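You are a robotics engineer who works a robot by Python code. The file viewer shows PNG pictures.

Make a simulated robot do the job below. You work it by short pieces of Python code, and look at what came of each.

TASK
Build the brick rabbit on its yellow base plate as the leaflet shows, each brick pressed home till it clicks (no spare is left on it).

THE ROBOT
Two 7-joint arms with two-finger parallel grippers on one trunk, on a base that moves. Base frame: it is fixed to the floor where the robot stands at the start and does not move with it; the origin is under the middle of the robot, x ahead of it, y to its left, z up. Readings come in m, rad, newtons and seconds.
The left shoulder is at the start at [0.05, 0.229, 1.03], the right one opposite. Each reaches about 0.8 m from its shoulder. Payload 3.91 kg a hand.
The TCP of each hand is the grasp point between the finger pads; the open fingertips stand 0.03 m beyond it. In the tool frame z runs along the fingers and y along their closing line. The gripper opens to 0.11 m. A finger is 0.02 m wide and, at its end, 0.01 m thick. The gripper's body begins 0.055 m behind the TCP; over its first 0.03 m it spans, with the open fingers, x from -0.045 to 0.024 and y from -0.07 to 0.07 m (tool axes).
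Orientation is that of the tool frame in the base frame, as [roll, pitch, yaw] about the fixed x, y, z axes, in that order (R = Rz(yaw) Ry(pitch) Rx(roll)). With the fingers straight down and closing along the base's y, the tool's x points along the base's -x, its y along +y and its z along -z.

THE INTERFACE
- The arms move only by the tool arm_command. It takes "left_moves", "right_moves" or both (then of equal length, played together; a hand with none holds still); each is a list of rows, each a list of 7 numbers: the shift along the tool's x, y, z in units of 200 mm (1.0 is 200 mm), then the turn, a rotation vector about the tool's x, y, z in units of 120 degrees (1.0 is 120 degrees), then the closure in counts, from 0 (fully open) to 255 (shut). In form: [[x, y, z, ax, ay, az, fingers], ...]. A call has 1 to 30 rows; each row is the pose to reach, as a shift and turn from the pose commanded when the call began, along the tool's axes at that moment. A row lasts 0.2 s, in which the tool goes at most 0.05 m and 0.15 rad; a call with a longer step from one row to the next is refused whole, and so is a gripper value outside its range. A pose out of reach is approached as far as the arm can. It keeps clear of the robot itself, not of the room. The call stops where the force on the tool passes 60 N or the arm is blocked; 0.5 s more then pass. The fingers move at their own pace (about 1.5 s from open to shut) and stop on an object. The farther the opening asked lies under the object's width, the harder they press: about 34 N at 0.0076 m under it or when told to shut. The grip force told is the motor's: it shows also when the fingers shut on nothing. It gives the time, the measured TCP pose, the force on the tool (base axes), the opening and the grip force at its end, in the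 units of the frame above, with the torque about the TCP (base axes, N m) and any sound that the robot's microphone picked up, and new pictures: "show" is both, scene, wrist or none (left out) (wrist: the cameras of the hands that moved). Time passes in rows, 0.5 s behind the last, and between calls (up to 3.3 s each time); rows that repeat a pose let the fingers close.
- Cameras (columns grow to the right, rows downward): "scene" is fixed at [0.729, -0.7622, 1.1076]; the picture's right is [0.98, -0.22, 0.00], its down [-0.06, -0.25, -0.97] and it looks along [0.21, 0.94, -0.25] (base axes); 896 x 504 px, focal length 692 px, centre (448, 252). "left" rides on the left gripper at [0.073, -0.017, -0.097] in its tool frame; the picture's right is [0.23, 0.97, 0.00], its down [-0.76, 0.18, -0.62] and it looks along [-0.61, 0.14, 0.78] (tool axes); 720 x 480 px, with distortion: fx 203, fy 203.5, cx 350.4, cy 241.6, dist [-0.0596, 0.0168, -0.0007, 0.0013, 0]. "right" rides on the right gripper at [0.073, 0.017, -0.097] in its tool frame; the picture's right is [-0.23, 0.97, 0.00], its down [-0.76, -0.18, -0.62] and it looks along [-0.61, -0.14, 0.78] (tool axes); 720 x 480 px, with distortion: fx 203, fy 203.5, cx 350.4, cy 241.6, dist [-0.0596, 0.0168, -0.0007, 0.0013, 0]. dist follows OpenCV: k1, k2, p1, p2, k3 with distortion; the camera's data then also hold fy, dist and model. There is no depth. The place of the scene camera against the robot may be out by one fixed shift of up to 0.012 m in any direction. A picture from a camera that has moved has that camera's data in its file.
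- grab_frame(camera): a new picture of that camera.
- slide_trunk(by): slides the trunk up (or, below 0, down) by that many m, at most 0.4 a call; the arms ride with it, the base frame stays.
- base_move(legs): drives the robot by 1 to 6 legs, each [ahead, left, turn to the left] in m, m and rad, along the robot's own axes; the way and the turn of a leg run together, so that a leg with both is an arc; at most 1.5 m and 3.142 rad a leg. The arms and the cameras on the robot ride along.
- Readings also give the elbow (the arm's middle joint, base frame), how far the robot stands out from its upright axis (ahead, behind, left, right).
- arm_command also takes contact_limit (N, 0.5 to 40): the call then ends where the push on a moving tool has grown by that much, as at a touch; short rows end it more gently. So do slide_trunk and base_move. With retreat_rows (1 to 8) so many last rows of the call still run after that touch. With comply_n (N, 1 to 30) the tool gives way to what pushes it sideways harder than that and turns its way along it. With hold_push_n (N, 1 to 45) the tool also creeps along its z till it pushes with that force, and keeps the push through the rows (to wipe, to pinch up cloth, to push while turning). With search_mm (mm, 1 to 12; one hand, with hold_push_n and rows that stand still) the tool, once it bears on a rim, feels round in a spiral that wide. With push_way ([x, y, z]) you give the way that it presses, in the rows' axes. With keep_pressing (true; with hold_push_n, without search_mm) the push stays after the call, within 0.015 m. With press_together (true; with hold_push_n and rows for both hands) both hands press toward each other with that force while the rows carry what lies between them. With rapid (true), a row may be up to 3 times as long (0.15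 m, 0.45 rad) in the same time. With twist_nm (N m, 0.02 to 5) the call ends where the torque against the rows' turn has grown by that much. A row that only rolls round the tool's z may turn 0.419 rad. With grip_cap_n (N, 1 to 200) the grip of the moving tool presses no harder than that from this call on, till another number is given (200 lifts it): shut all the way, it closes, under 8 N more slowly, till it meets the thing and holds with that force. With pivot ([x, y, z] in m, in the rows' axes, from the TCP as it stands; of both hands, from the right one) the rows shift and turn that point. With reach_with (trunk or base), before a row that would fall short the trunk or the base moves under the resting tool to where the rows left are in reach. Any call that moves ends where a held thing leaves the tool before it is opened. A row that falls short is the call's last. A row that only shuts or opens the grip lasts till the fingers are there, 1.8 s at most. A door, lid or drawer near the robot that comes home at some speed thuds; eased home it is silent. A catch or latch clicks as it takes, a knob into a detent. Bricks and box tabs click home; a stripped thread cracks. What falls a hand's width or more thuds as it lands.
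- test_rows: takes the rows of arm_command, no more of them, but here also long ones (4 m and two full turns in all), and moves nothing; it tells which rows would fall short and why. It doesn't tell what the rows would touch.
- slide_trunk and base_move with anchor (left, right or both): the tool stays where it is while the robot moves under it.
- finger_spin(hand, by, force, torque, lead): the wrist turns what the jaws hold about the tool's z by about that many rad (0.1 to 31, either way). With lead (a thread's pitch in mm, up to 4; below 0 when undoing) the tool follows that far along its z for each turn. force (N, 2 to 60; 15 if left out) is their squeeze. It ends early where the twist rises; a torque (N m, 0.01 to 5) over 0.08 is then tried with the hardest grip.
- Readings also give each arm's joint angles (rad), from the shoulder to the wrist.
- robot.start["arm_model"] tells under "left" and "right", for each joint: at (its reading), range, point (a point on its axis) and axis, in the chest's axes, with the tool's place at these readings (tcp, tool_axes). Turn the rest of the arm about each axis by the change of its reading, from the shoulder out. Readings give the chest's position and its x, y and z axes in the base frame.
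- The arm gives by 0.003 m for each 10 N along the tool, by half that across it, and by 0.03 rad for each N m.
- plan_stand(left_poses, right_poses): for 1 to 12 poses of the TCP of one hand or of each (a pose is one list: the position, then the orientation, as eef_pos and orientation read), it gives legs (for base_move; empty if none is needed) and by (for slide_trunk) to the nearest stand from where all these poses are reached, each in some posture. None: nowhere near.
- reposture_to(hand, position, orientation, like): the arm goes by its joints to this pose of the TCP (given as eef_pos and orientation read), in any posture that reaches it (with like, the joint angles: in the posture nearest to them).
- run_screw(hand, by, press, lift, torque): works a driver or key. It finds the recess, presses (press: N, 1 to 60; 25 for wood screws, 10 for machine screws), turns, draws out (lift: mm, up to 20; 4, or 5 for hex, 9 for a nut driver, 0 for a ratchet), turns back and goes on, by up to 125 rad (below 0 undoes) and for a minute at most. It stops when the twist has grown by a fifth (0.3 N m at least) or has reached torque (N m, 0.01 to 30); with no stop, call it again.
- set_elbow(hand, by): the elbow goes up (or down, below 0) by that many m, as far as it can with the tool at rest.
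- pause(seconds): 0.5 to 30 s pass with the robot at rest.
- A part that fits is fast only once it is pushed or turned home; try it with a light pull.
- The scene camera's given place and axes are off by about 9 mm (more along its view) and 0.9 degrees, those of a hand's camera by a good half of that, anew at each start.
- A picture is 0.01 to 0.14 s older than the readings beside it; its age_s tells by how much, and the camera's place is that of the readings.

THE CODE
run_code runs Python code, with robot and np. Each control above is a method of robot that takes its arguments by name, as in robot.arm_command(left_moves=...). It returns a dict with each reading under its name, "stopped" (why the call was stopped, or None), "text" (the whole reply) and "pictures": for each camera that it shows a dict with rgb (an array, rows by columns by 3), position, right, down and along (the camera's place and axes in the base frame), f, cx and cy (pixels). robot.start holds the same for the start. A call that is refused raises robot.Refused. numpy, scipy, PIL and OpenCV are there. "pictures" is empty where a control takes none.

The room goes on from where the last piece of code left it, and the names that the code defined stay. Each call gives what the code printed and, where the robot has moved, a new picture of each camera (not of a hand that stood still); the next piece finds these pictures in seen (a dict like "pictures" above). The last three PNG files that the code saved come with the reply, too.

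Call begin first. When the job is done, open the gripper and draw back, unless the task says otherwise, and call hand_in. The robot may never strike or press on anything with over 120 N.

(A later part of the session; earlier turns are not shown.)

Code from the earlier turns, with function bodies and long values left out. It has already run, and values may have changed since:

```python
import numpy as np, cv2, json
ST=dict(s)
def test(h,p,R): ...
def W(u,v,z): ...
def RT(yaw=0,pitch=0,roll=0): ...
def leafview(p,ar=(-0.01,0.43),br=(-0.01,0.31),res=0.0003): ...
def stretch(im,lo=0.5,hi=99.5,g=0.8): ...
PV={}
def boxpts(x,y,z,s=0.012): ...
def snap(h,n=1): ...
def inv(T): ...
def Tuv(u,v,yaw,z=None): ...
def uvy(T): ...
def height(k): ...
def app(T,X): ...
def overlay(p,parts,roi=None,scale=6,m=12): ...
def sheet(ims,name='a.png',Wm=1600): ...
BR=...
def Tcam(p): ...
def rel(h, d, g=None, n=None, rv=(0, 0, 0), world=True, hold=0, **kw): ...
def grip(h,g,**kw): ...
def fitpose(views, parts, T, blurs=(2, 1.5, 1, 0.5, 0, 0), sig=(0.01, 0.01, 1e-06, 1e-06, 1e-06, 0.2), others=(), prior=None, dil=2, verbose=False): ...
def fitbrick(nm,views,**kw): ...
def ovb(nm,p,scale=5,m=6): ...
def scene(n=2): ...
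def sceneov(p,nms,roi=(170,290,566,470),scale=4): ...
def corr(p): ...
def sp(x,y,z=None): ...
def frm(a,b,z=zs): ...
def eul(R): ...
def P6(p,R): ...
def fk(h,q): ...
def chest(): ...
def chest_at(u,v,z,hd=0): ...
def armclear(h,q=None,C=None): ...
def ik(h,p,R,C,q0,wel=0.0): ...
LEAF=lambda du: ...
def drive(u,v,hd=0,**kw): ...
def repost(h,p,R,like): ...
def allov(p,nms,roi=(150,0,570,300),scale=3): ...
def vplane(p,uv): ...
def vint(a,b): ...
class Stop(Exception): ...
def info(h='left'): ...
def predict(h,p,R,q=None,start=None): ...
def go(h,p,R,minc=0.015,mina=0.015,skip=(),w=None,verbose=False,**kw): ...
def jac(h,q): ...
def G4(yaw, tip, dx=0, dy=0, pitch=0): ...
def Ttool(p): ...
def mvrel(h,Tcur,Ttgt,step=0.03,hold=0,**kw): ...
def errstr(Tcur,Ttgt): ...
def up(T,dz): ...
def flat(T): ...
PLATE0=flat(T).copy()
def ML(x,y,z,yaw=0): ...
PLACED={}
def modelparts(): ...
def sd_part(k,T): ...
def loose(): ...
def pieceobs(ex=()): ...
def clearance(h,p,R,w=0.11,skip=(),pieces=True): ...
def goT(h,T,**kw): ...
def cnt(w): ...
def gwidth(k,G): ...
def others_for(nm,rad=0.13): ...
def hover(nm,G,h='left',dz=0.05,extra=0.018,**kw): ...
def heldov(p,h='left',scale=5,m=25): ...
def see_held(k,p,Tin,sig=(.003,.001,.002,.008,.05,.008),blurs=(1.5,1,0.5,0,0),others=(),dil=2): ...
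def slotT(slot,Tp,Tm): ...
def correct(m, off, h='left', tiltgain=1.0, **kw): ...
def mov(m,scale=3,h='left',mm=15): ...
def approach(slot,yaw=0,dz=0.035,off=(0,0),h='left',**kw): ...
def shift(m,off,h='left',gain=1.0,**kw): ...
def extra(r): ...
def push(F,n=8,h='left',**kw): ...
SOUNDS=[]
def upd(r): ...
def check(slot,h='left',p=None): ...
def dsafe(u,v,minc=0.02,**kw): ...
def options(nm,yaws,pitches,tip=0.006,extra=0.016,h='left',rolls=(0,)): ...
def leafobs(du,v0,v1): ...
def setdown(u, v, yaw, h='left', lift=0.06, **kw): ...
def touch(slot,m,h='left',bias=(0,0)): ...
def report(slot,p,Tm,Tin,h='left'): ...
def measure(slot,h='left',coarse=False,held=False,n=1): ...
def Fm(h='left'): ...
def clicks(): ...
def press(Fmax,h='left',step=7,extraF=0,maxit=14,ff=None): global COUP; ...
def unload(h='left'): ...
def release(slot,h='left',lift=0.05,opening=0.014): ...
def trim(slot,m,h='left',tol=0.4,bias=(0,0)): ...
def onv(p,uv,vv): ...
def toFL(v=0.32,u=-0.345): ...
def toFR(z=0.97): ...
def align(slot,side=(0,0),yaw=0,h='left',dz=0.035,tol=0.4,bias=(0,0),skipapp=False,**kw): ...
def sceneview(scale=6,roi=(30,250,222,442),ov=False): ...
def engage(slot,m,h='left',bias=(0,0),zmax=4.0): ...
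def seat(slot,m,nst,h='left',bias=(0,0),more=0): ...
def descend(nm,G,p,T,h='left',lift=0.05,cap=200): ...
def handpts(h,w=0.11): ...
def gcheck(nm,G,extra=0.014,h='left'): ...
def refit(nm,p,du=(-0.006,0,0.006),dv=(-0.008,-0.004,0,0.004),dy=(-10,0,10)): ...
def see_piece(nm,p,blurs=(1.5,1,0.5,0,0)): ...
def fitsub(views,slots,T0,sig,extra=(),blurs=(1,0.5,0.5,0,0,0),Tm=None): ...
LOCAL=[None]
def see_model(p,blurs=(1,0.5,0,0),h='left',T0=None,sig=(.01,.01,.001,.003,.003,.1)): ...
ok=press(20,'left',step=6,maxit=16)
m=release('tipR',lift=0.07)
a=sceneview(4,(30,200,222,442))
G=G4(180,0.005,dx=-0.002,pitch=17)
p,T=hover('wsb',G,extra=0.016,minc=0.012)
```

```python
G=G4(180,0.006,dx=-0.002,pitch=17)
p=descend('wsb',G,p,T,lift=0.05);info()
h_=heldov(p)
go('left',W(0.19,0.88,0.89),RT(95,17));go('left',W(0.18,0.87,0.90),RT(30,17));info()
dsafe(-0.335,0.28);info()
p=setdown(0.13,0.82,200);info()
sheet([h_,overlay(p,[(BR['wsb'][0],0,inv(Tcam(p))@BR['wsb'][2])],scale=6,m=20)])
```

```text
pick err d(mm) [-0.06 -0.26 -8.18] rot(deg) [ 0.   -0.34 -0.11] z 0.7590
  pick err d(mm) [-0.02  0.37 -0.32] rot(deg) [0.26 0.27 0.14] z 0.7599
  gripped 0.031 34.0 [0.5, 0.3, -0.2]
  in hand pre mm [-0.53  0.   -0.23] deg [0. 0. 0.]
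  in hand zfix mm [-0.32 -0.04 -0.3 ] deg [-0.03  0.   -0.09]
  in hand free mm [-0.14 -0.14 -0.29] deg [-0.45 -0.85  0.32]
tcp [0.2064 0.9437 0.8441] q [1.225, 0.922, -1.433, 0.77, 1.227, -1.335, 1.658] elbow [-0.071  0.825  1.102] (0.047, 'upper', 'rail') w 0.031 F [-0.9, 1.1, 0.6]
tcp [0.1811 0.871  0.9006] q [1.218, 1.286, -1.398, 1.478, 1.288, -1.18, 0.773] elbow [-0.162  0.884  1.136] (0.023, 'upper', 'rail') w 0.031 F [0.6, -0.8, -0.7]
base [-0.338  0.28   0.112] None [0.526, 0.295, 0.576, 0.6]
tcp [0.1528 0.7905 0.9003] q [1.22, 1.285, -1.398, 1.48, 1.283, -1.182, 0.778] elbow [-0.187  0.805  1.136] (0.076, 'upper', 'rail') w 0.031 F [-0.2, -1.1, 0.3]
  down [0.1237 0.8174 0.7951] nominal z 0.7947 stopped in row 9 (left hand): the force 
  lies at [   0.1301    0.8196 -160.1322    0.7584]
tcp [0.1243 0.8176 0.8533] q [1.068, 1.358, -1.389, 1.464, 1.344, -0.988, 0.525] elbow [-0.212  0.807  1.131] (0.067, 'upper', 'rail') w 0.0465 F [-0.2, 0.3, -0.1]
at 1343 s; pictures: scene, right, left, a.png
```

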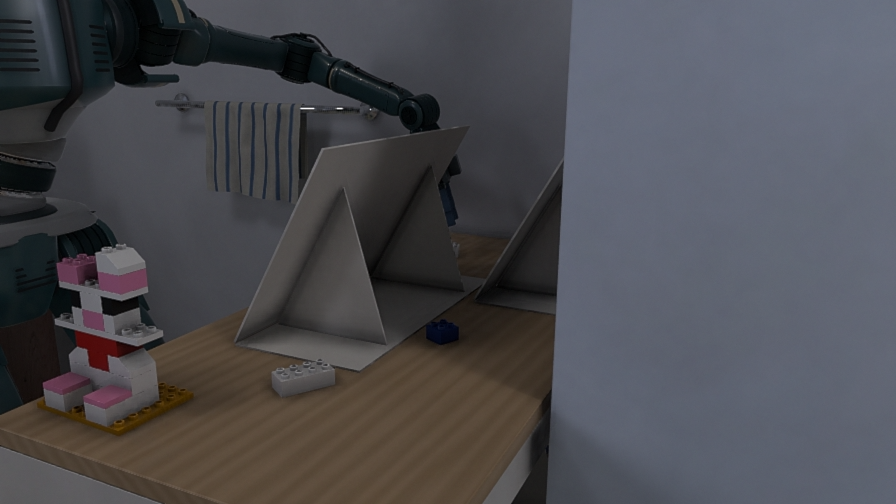

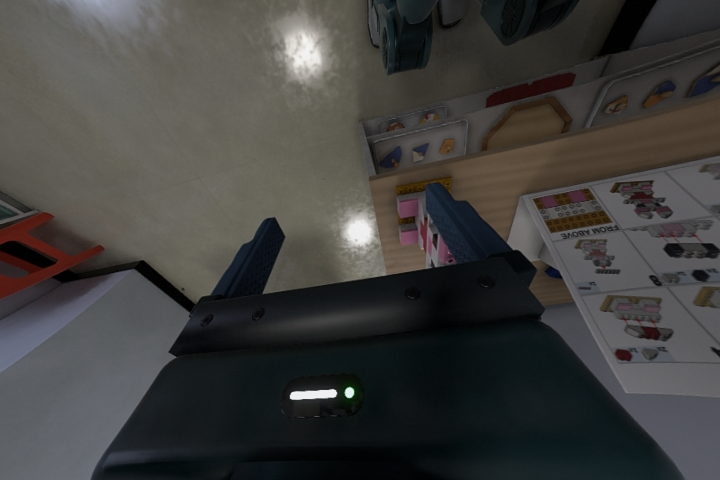

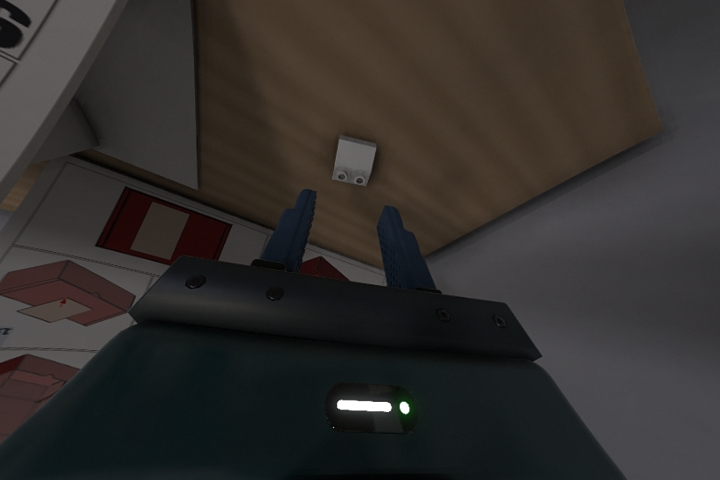

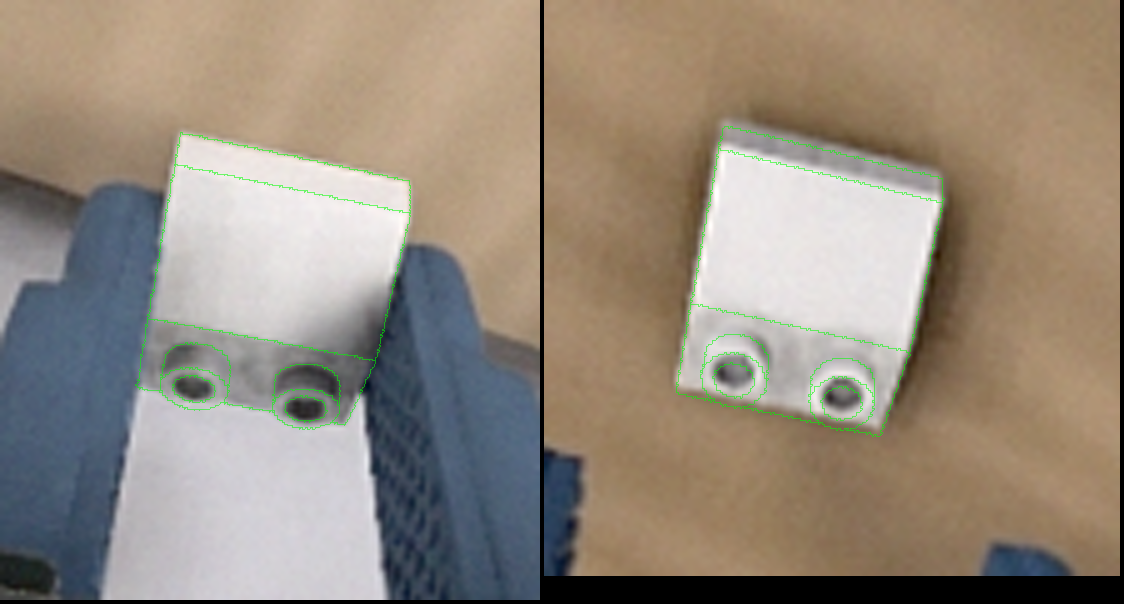

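```python
G=G4(180,0.005,dx=-0.002,pitch=0)
p,T=hover('wsb',G,extra=0.016)
p=descend('wsb',G,p,T,lift=0.06);info()
h_=heldov(p)
toFR(z=1.06)
LOCAL[0]=None
approach('tipL',0,0.04,(0,0),'left',minc=0.008)
m=measure('tipL',coarse=True)
LOCAL[0]=['earL','p26']
m=align('tipL',side=0,bias=(0.55,0.1),skipapp=True,tol=0.35)
sheet([h_,mov(m,scale=4),sceneview(8,(30,215,160,305))])
```

```text
grasp clearance (0.0598, 'body', 'leaf1')
wsb was [   0.1301    0.8196 -160.1322    0.76  ] now [   0.1297    0.8193 -160.3355    0.7608]
  pick err d(mm) [-0.04  0.12 -8.27] rot(deg) [ 0.05 -0.05  0.18] z 0.7594
  pick err d(mm) [0.81 0.44 0.03] rot(deg) [0.06 0.02 0.41] z 0.7605
  pick err d(mm) [-0.46  0.17 -0.01] rot(deg) [ 0.05 -0.03 -0.31] z 0.7596
  gripped 0.0309 34.0 [-0.3, -0.3, 0.0]
  in hand pre mm [ 0.34 -0.    0.13] deg [0. 0. 0.]
  in hand zfix mm [0.43 0.08 0.13] deg [ 0.    0.   -0.21]
  in hand free mm [ 0.34 -0.04 -0.11] deg [-0.34 -0.14  0.01]
tcp [0.1333 0.8197 0.856 ] q [1.159, 1.162, -1.374, 1.124, 1.504, -1.337, 0.307] elbow [-0.158  0.786  1.116] (0.08, 'upper', 'rail') w 0.0309 F [-0.6, 0.1, 0.3]
tcp [0.0097 0.7005 1.0585] q [1.381, 1.524, -1.101, 2.005, 1.672, -1.827, 0.492] elbow [-0.253  0.82   1.17 ] (0.087, 'upper', 'rail') w 0.0309 F [0.6, 0.5, 0.5]
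base [-0.336 -0.204  0.112] None [0.395, 0.295, 0.598, 0.599]
tcp [0.0147 0.2131 1.0601] q [1.381, 1.522, -1.103, 2.004, 1.672, -1.826, 0.492] elbow [-0.253  0.335  1.172] (0.263, 'fore', 'leaf1') w 0.0309 F [-0.2, 0.4, -0.9]
  piece-slot mm [ 2.17  0.11 37.25] deg [ 0.12  0.5  -0.08] slip [-0.03  0.    0.  ] | plate [ 0.0745  0.0917 -1.9129  0.7627] F [-0.1 -0.2 -0.7]
    local [1.02 0.09]
  piece-slot mm [ 0.64  0.08 37.74] deg [ 0.07  0.34 -0.06] slip [-0.02  0.    0.  ] | plate [ 0.0755  0.092  -1.9274  0.7622] F [-0.2  0.1  0.4]
    local [0.58 0.1 ]
  piece-slot mm [-0.29 -0.15  9.03] deg [-0.   -0.25  0.02] slip [-0.01  0.    0.  ] | plate [ 0.0749  0.0905 -1.9551  0.76  ] F [-0.2  0.2 -0.2]
    local [0.61 0.33]
  piece-slot mm [0.62 0.25 6.99] deg [-0.1  -0.24  0.04] slip [-0.02 -0.    0.  ] | plate [ 0.0754  0.0909 -2.029   0.7607] F [-0.1 -0.3 -0.5]
at 1365 s; pictures: scene, right, left, a.png
```

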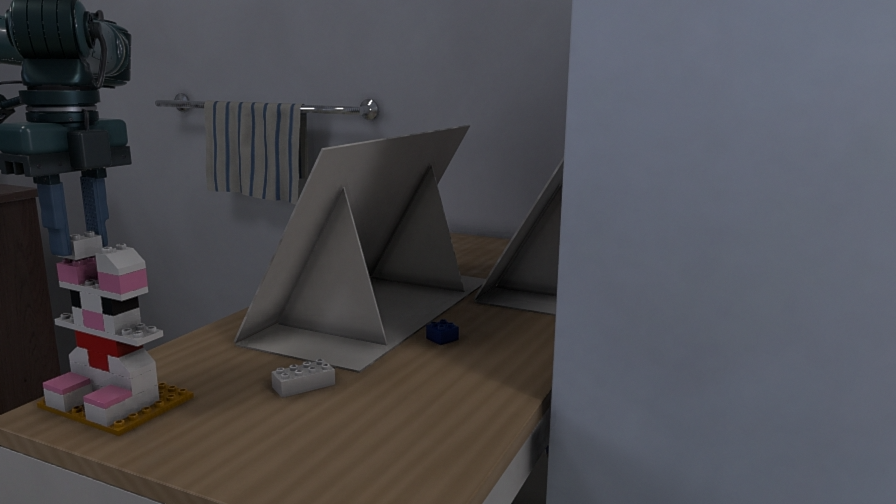

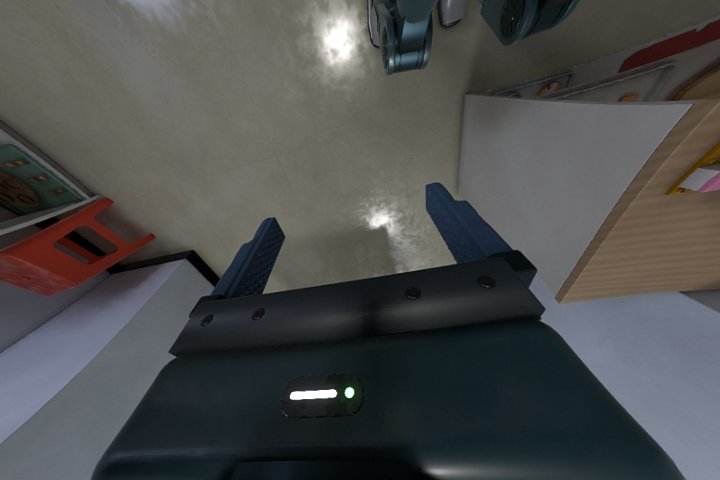

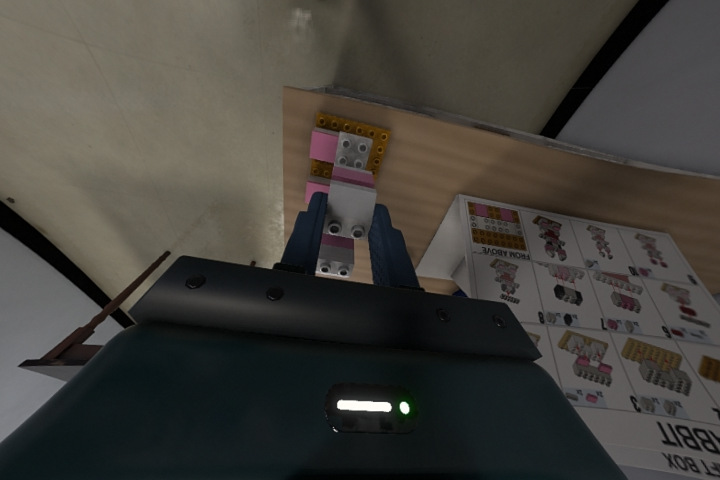

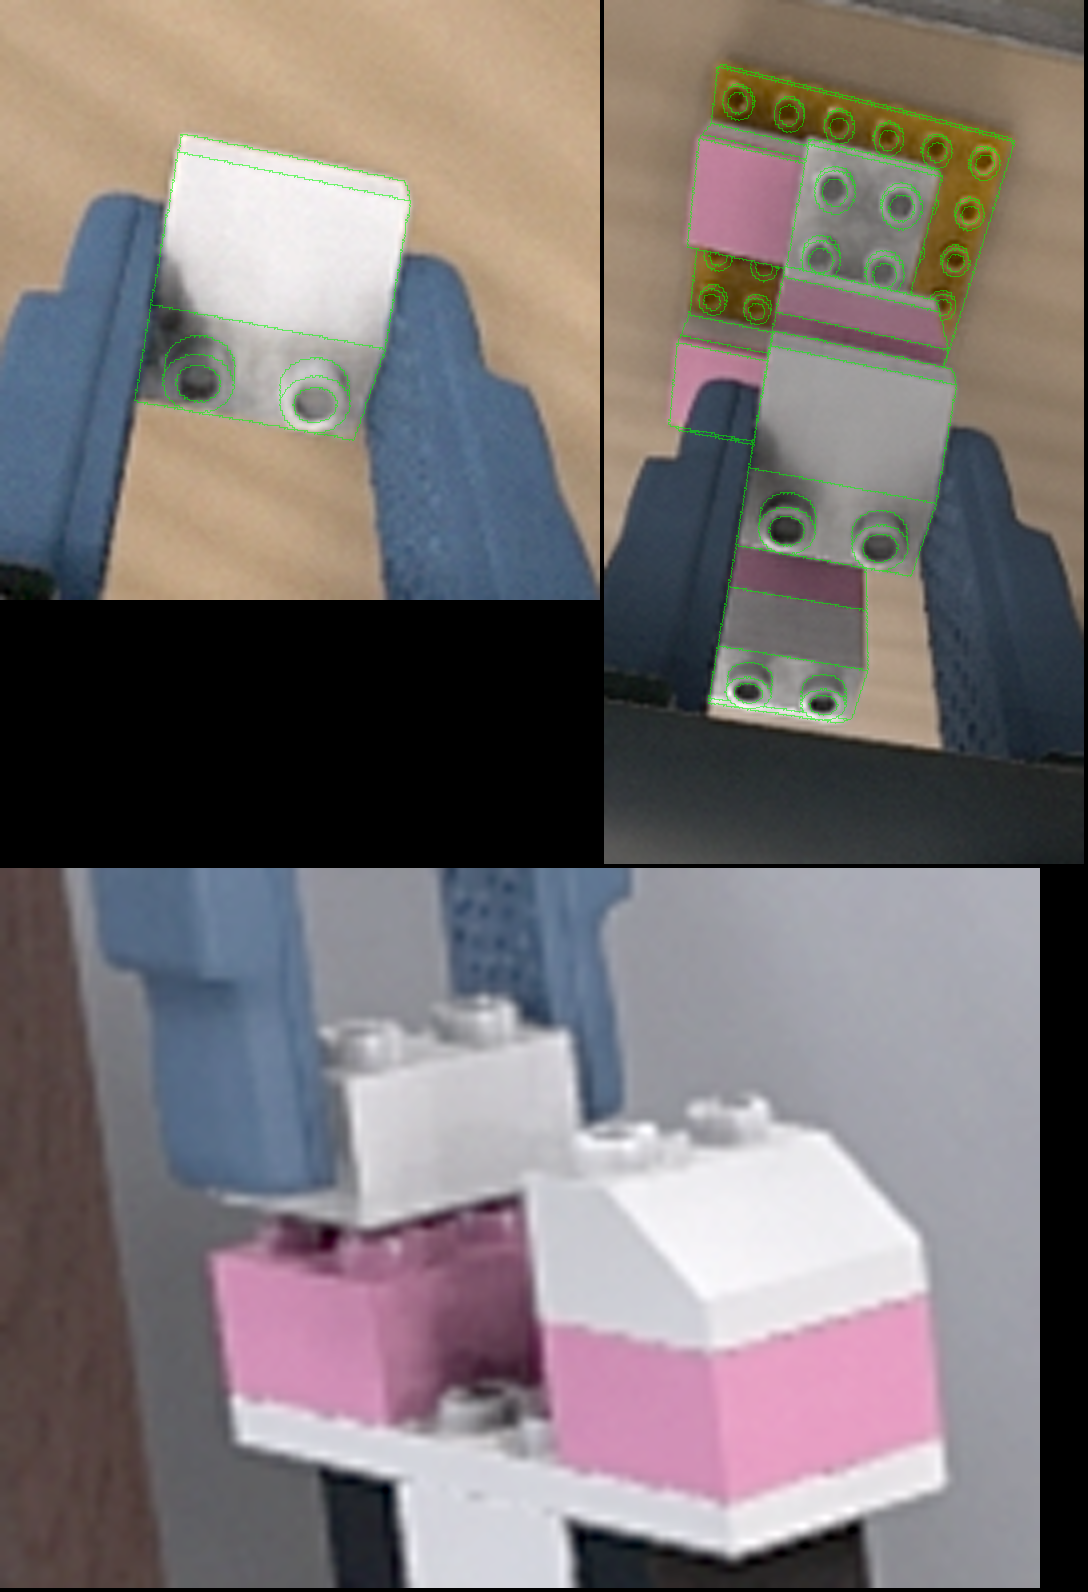

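```python
m=touch('tipL',m,'left',(0.6,0.15))
a=sceneview(8,(30,215,160,305))
if m['d'][2]<3.6:
    ok=press(18,'left',step=6,maxit=16);print(ok)
    m=measure('tipL')
sheet([a,sceneview(8,(30,215,160,305))])
```

```text
STOP stopped in row 8 (left hand): the force on the tool changed by as much as was asked; the c [-0.5, -0.1, 1.6]
    local [1.2  0.39]
  piece-slot mm [ 1.26 -0.34  3.15] deg [-0.26  0.12  0.11] slip [-0.  0.  0.] | plate [ 0.0753  0.0917 -2.1127  0.7615] F [ 0.4 -0.   0.2]
   F [-0.   0.3  4.5] T [ 0.06  0.06 -0.01] dz 0.0 cmd [ 0.   0.  -1.8]
   F [-0.6  0.6  9. ] T [ 0.02  0.15 -0.01] dz -0.1 cmd [ 0.   0.  -3.6]
   F [-0.4 -0.6 10.7] T [-0.01  0.19 -0.01] dz -0.1 cmd [-0.1  0.1 -5.4]
   F [-0.5  0.  15. ] T [0.02 0.22 0.  ] dz -0.2 cmd [-0.1 -0.  -7.2]
   F [-1.4  1.1 17.1] T [ 0.06  0.28 -0.02] dz -0.3 cmd [-0.1 -0.  -8.1]
False
    local [0.96 0.47]
  piece-slot mm [ 1.18 -0.33  3.04] deg [-0.26  0.11  0.  ] slip [-0.01  0.01 -0.  ] | plate [ 0.0751  0.0917 -2.0001  0.7613] F [-1.5  1.  17.3]
at 1374 s; pictures: scene, left, a.png
```

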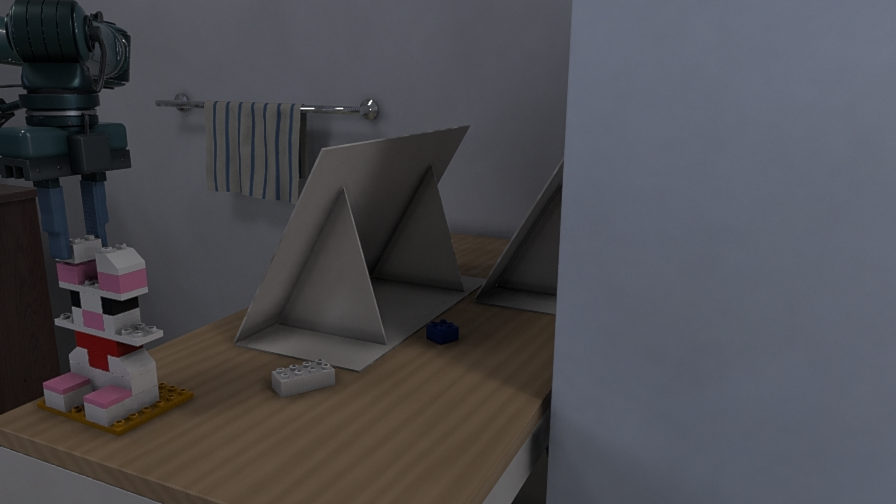

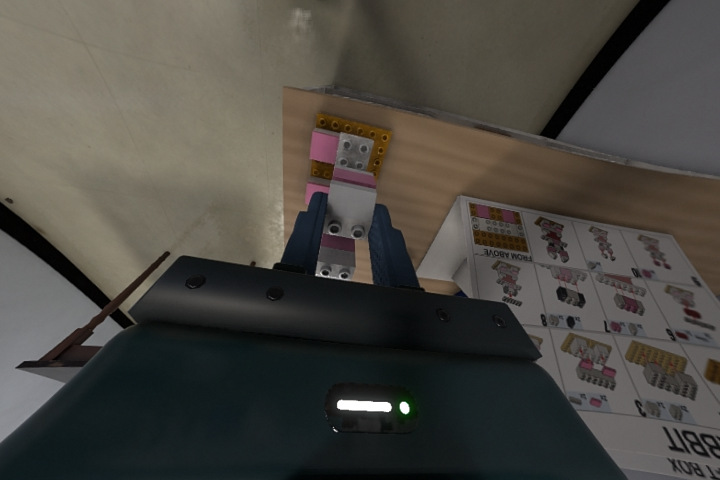

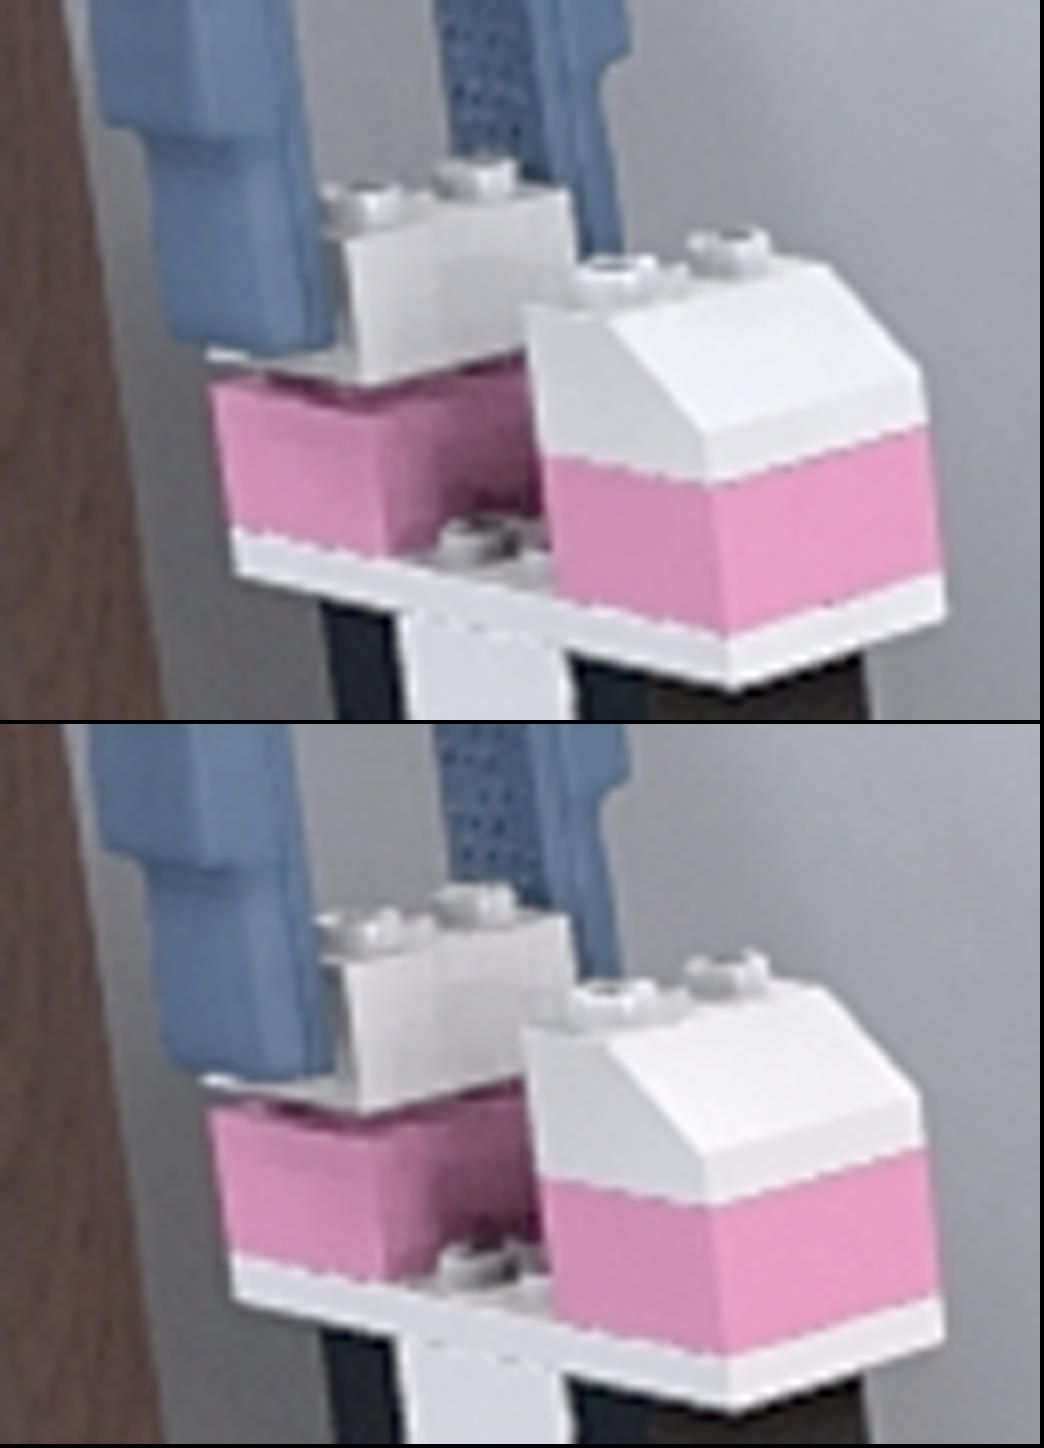

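```python
unload('left');rel('left',(0,0,0.003));m=measure('tipL')
m=trim('tipL',m,'left',0.3,(0.1,0.2))
m=touch('tipL',m,'left',(0.1,0.2))
a=sceneview(8,(30,215,160,305))
ok=press(15,'left',step=5,maxit=16);print(ok)
m=measure('tipL')
sheet([a,sceneview(8,(30,215,160,305))])
```

```text
unloaded [0.1 0.  0.9]
    local [0.97 0.41]
  piece-slot mm [0.23 0.2  5.46] deg [-0.11 -0.03  0.2 ] slip [-0.02 -0.    0.  ] | plate [ 0.0755  0.0909 -2.207   0.7619] F [0.2 0.3 0.2]
  STOP stopped in row 8 (left hand): the force on the tool changed by as much as was asked; the c [0.3, -0.6, 0.7]
    local [1.41 0.49]
  piece-slot mm [0.35 0.2  2.3 ] deg [-0.22  0.23  0.22] slip [-0.03  0.    0.  ] | plate [ 0.076   0.0917 -2.2182  0.7615] F [0.1 0.4 0.3]
   F [-0.4  0.6  4.3] T [ 0.03 -0.   -0.01] dz -0.1 cmd [ 0.   0.  -1.5]
   F [-0.6  0.7  6.4] T [-0.    0.05  0.02] dz -0.2 cmd [-0.   0.1 -3. ]
   F [-1.2  0.6  8.2] T [ 0.01  0.01 -0.01] dz -0.4 cmd [-0.1  0.1 -4.5]
   F [-0.5  1.  10.7] T [0.06 0.04 0.  ] dz -1.4 cmd [-0.2  0.2 -6. ]
   F [ 0.9  1.4 10. ] T [ 0.08 -0.02 -0.03] dz -3.0 cmd [-0.3  0.3 -7.3]
  >> heard: click
   F [-1.3  0.9 12.5] T [ 0.03  0.1  -0.03] dz -3.7 cmd [-0.2  0.5 -8.8]
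True
    local [0.91 0.3 ]
  piece-slot mm [ 0.27  0.21 -0.83] deg [-0.18 -0.13  0.14] slip [-0.04  0.01 -0.  ] | plate [ 0.0765  0.0915 -2.099   0.7611] F [-0.8  0.8 12.3]
at 1389 s; pictures: scene, left, a.png
```

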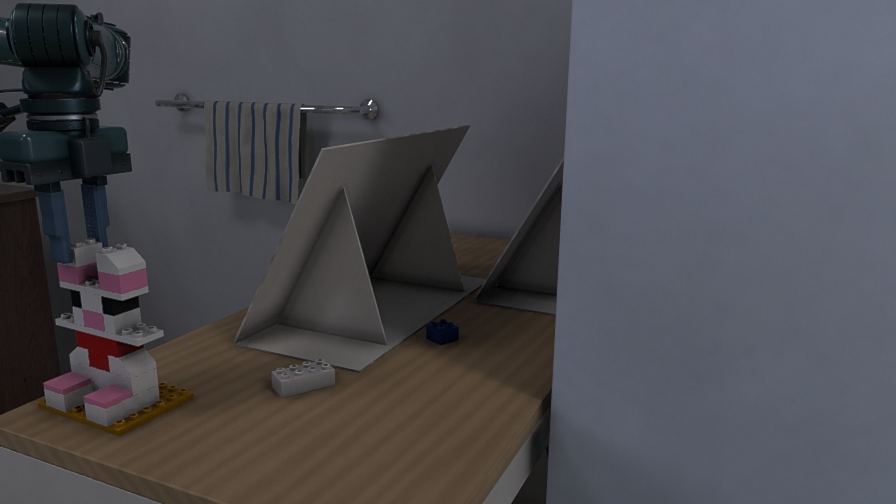

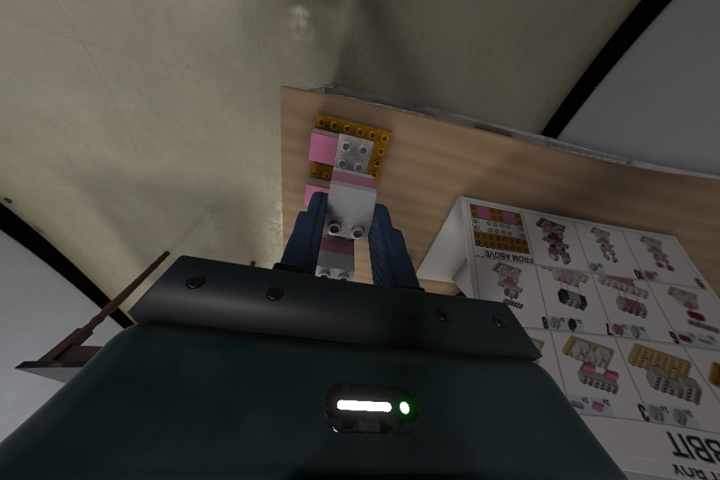

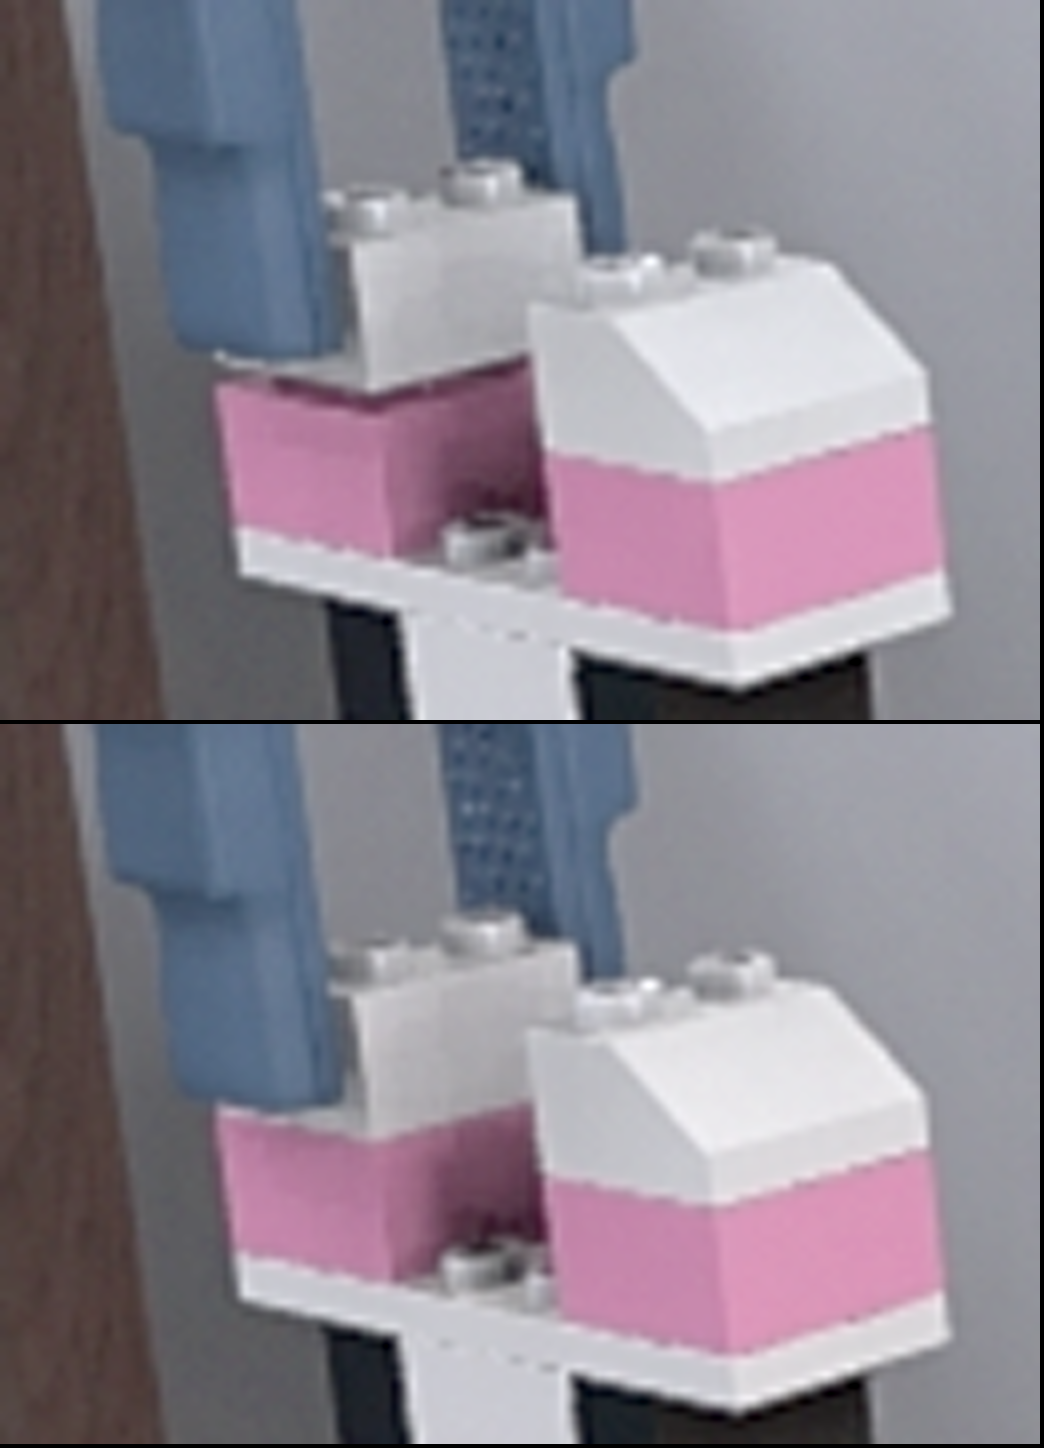

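```python
LOCAL[0]=None
m=release('tipL',lift=0.07)
go('left',W(0.06,0.10,1.07),RT(0,0));info()
p=snap('left',3)
a=sceneview(4,(20,220,222,442))
row,col=2,2
aa=0.103*col+0.052; b=0.006+0.09*(2-row)
lf=stretch(leafview(PV[row,col],(aa-0.05,aa+0.05),(b-0.004,b+0.096),0.000125),1,99.5,1.0)
sheet([a,lf[:,:760]])
print(len(PLACED),PLACED,loose());print(clicks(),SOUNDS[-30:]);print(uvy(PLATE0) if np.ndim(PLATE0)==2 else PLATE0)
```

```text
unloaded [-0.   0.2  2.5]
  opened 0.0458 [-0.2, -0.3, -0.6]
  seated check tipL mm [ 0.74  0.16 -0.54] deg [-1.5  -0.41 -0.37] plate [ 0.0748  0.0931 -2.045   0.7617]
tcp [0.061  0.0985 1.0713] q [1.428, 1.141, -1.094, 1.988, 1.663, -1.913, 0.843] elbow [-0.14   0.297  1.158] (0.275, 'fore', 'leaf1') w 0.0458 F [0.0, 0.2, -0.4]
22 {'legL': 'w24a', 'mid0': 'w22b', 'legR': 'w24c', 'tileL': 'tb', 'tileR': 'ta', 'b26': 'w26', 'red22': 'r22', 'slL': 'wsd', 'slR': 'wsa', 'red24': 'r24', 'p28': 'wp28', 'nose': 'p22a', 'chL': 'w12a', 'chR': 'w12b', 'mid6': 'w22a', 'eyeL': 'k12a', 'eyeR': 'k12b', 'p26': 'wp26', 'earR': 'p22b', 'earL': 'p22c', 'tipR': 'wsc', 'tipL': 'wsb'} ['w24b', 'b22']
22 [(165.2, 'heard: click'), (303.2, 'heard: click'), (339.0, 'heard: click'), (401.6, 'heard: click'), (463.5, 'heard: click'), (518.3, 'heard: click'), (572.9, 'heard: click'), (629.7, 'heard: click'), (675.9, 'heard: click'), (725.3, 'heard: click'), (773.9, 'heard: click'), (807.8, 'heard: click'), (845.2, 'heard: click'), (873.1, 'heard: click'), (922.0, 'heard: click'), (965.7, 'heard: click'), (1015.3, 'heard: click'), (1075.1, 'heard: click'), (1133.3, 'heard: click'), (1191.2, 'heard: click'), (1300.8, 'heard: click'), (1388.9, 'heard: click')]
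[ 0.3957  0.3666 89.5249  0.76  ]
at 1396 s; pictures: scene, left, a.png
```

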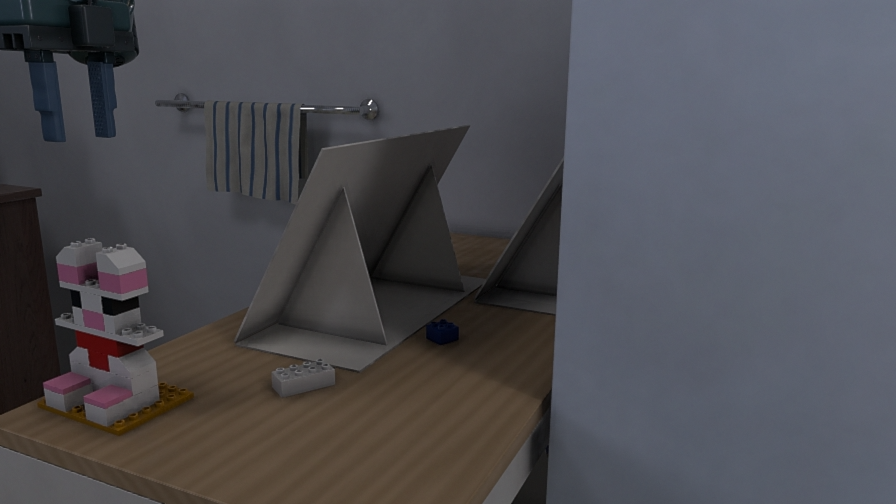

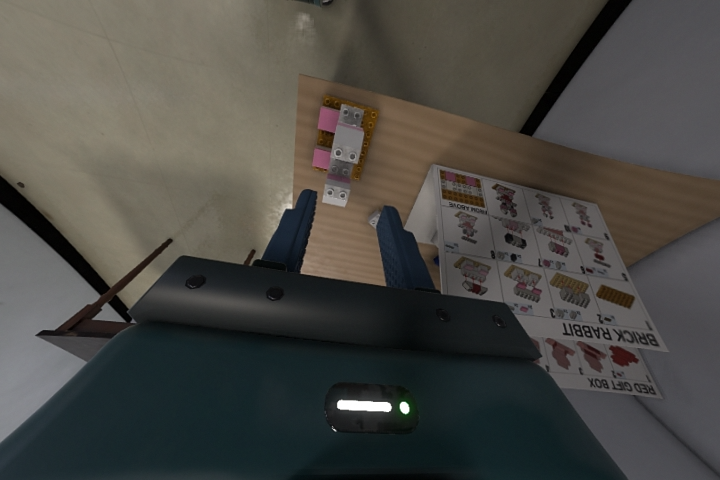

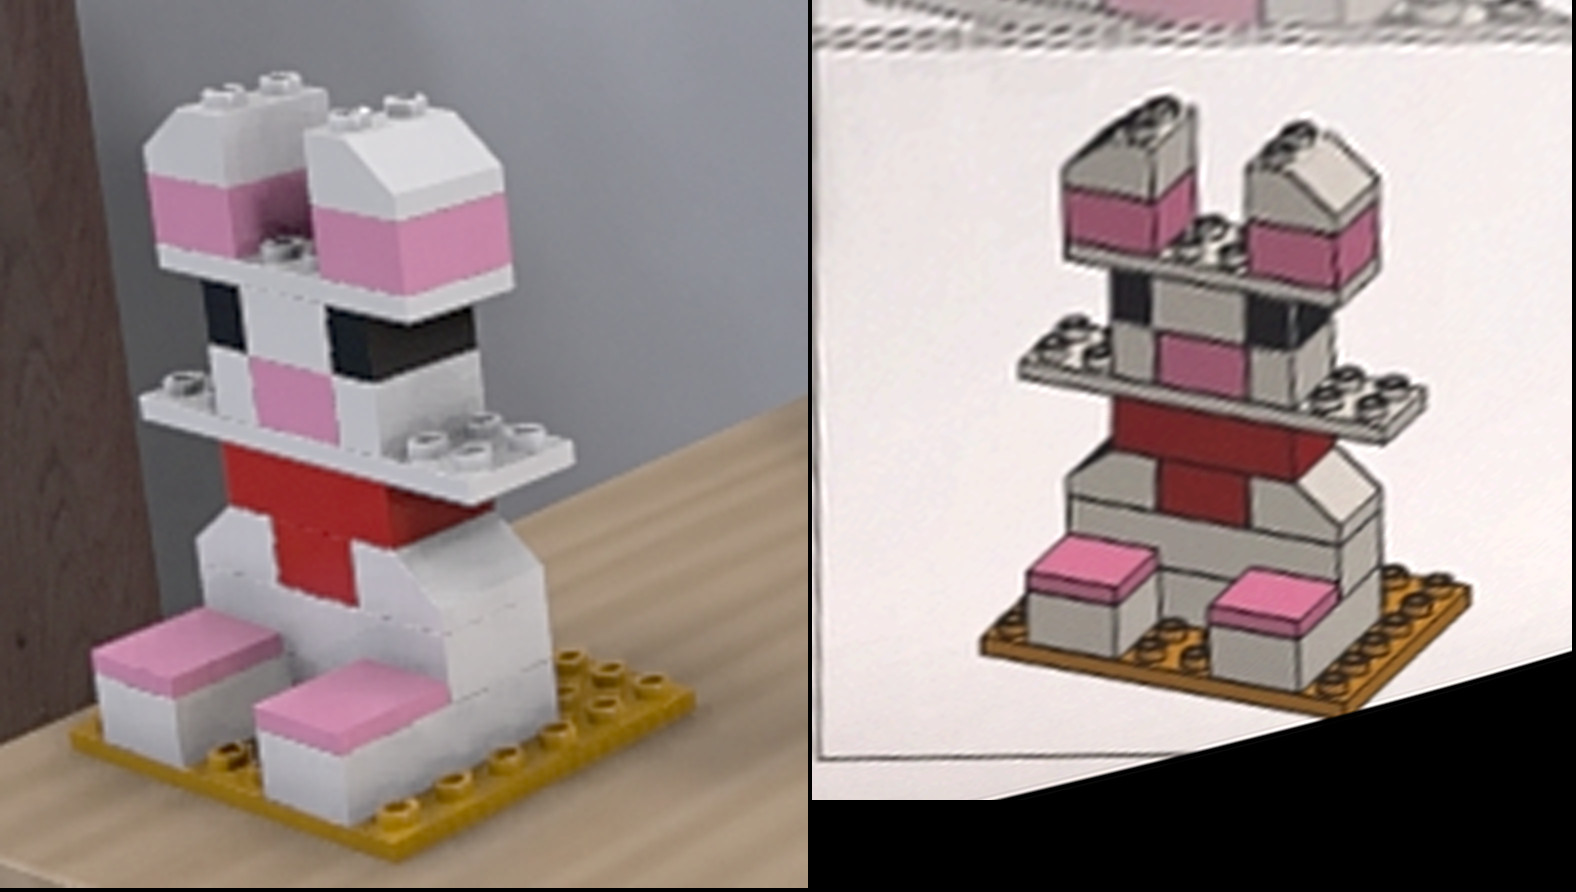

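```python
CARRY=[None]
_handpts=handpts;_pieceobs=pieceobs
def handpts(h,w=0.11):
    parts=_handpts(h,w)
    if h=='left' and CARRY[0] is not None:
        P=np.vstack([boxpts((-.064,.064),(-.048,.048),(0,0.032),0.016),boxpts((-.064,.064),(-.016,.016),(0.032,0.177),0.016)])
        parts['held']=app(CARRY[0],P)
    return parts
def pieceobs(ex=()):
    o=_pieceobs(ex)
    return {k:v for k,v in o.items() if not(k.startswith('model') and CARRY[0] is not None)}
print('top',max(Tl[2,3]+height(k) for k,g,Tl in modelparts()))
dsafe(-0.31,-0.365);info()
GM=G4(0,0.111)
grip('left',cnt(0.056))
goT('left',up(BR['plate'][2]@GM,0.085));info()
p=snap('left',2);Tm=see_model(p,(2,1.5,1,0.5,0,0));BR['plate'][2]=Tuv(*uvy(Tm)[:3]);print(uvy(Tm))
Tg=BR['plate'][2]@GM
print(errstr(Ttool(p),Tg),clearance('left',Tg[:3,3],Tg[:3,:3],ST['left_grip_width']),test('left',Tg[:3,3],Tg[:3,:3])[:40])
sheet([mov(dict(p=p,Tm=Tm),scale=4)])
```

```text
top 0.17279999999999998
base [-0.311 -0.362 -0.175] None [0.445, 0.295, 0.573, 0.599]
tcp [ 0.0848 -0.0605  1.0707] q [1.428, 1.141, -1.094, 1.988, 1.662, -1.913, 0.853] elbow [-0.118  0.138  1.158] (0.323, 'upper', 'leaf1') w 0.0458 F [-0.3, -0.8, 0.6]
tcp [0.075  0.0932 0.9864] q [1.185, 1.482, -1.143, 1.81, 1.553, -1.62, 0.284] elbow [-0.214  0.168  1.16 ] (0.225, 'fore', 'leaf1') w 0.0556 F [-0.1, 0.0, -0.1]
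[ 0.0744  0.0933 -1.8662  0.7628]
d(mm) [ -0.48  -0.11 -86.1 ] rot(deg) [0.1  0.   0.21] (0.0118, 'f', 'model18') every row is in reach
at 1401 s; pictures: scene, right, left, a.png
```

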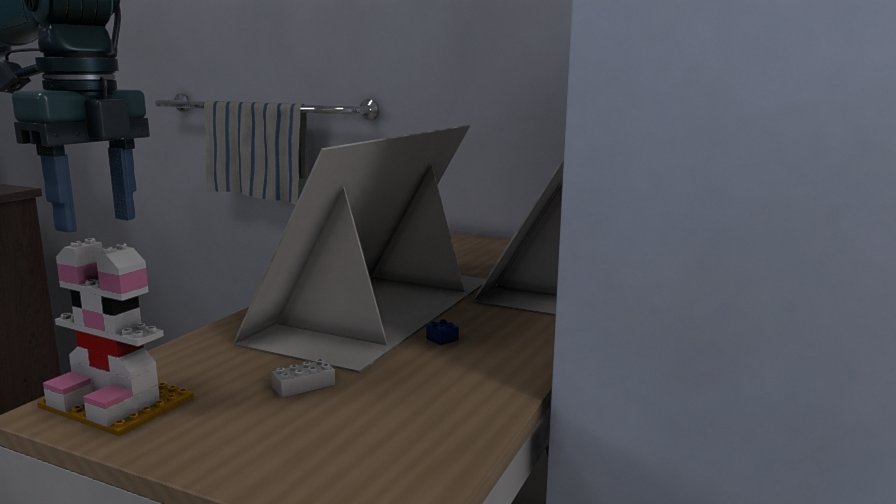

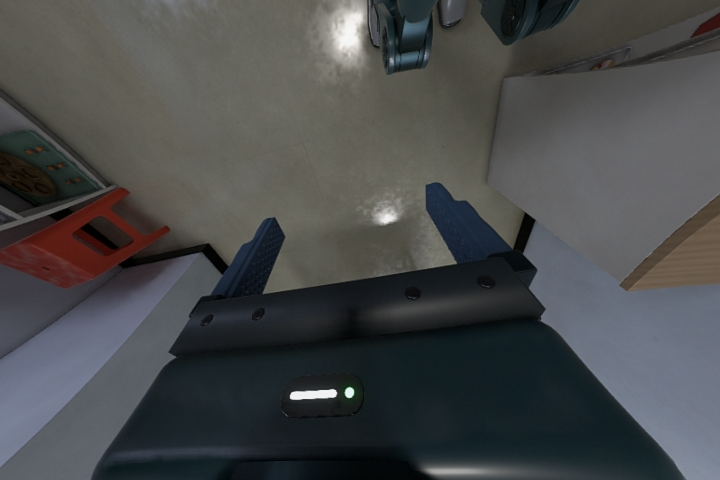

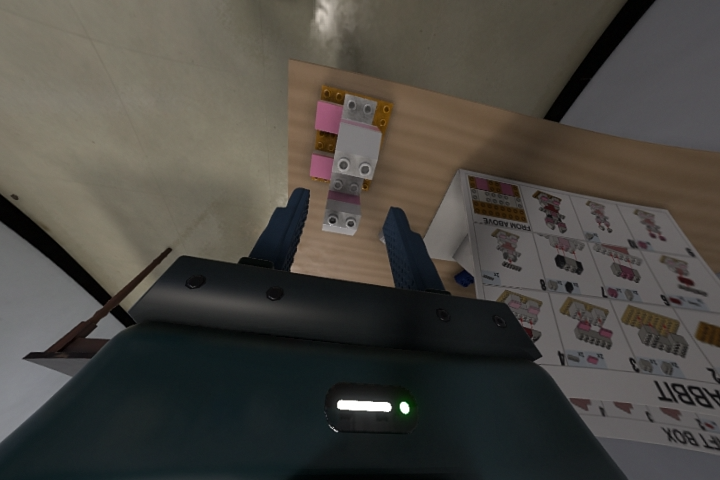

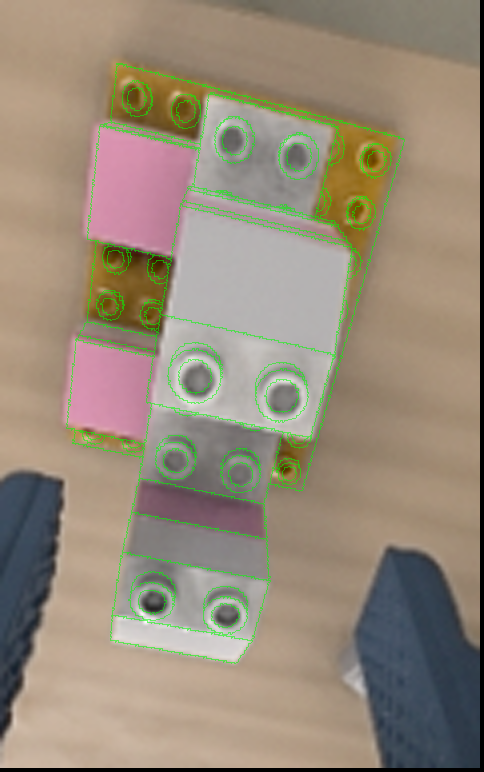

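```python
r=mvrel('left',Ttool(p),up(Tg,0.03),step=0.015,contact_limit=3);print(r['stopped'])
p=snap('left',2);Tm=see_model(p,(1.5,1,0.5,0,0));print(uvy(Tm));BR['plate'][2]=Tuv(*uvy(Tm)[:3]);Tg=BR['plate'][2]@GM;print(errstr(Ttool(p),Tg))
if not r['stopped']:
    r=mvrel('left',Ttool(p),up(Tg,0.001),step=0.008,contact_limit=3);print(r['stopped'])
p=snap('left',2);Tm=see_model(p,(1.5,1,0.5,0,0));print(uvy(Tm))
Th,e=fitsub([p],['tipL','earL','p26','earR','tipR'],Tm,(.002,.002,1e-6,1e-6,1e-6,1e-6));print(e,errstr(Ttool(p),Th@GM))
sheet([mov(dict(p=p,Tm=Tm),scale=3),sceneview(4,(10,170,222,442))])
```

```text
None
[ 0.0744  0.0922 -1.6434  0.7607]
d(mm) [ -0.73  -0.01 -28.39] rot(deg) [ 0.24 -0.07  0.43]
None
[ 0.0749  0.0907 -1.7726  0.761 ]
[0.28 0.84 0.   0.   0.   0.  ] d(mm) [ 0.57 -0.32 -1.5 ] rot(deg) [-0.04  0.06 -0.12]
at 1407 s; pictures: scene, left, a.png
```

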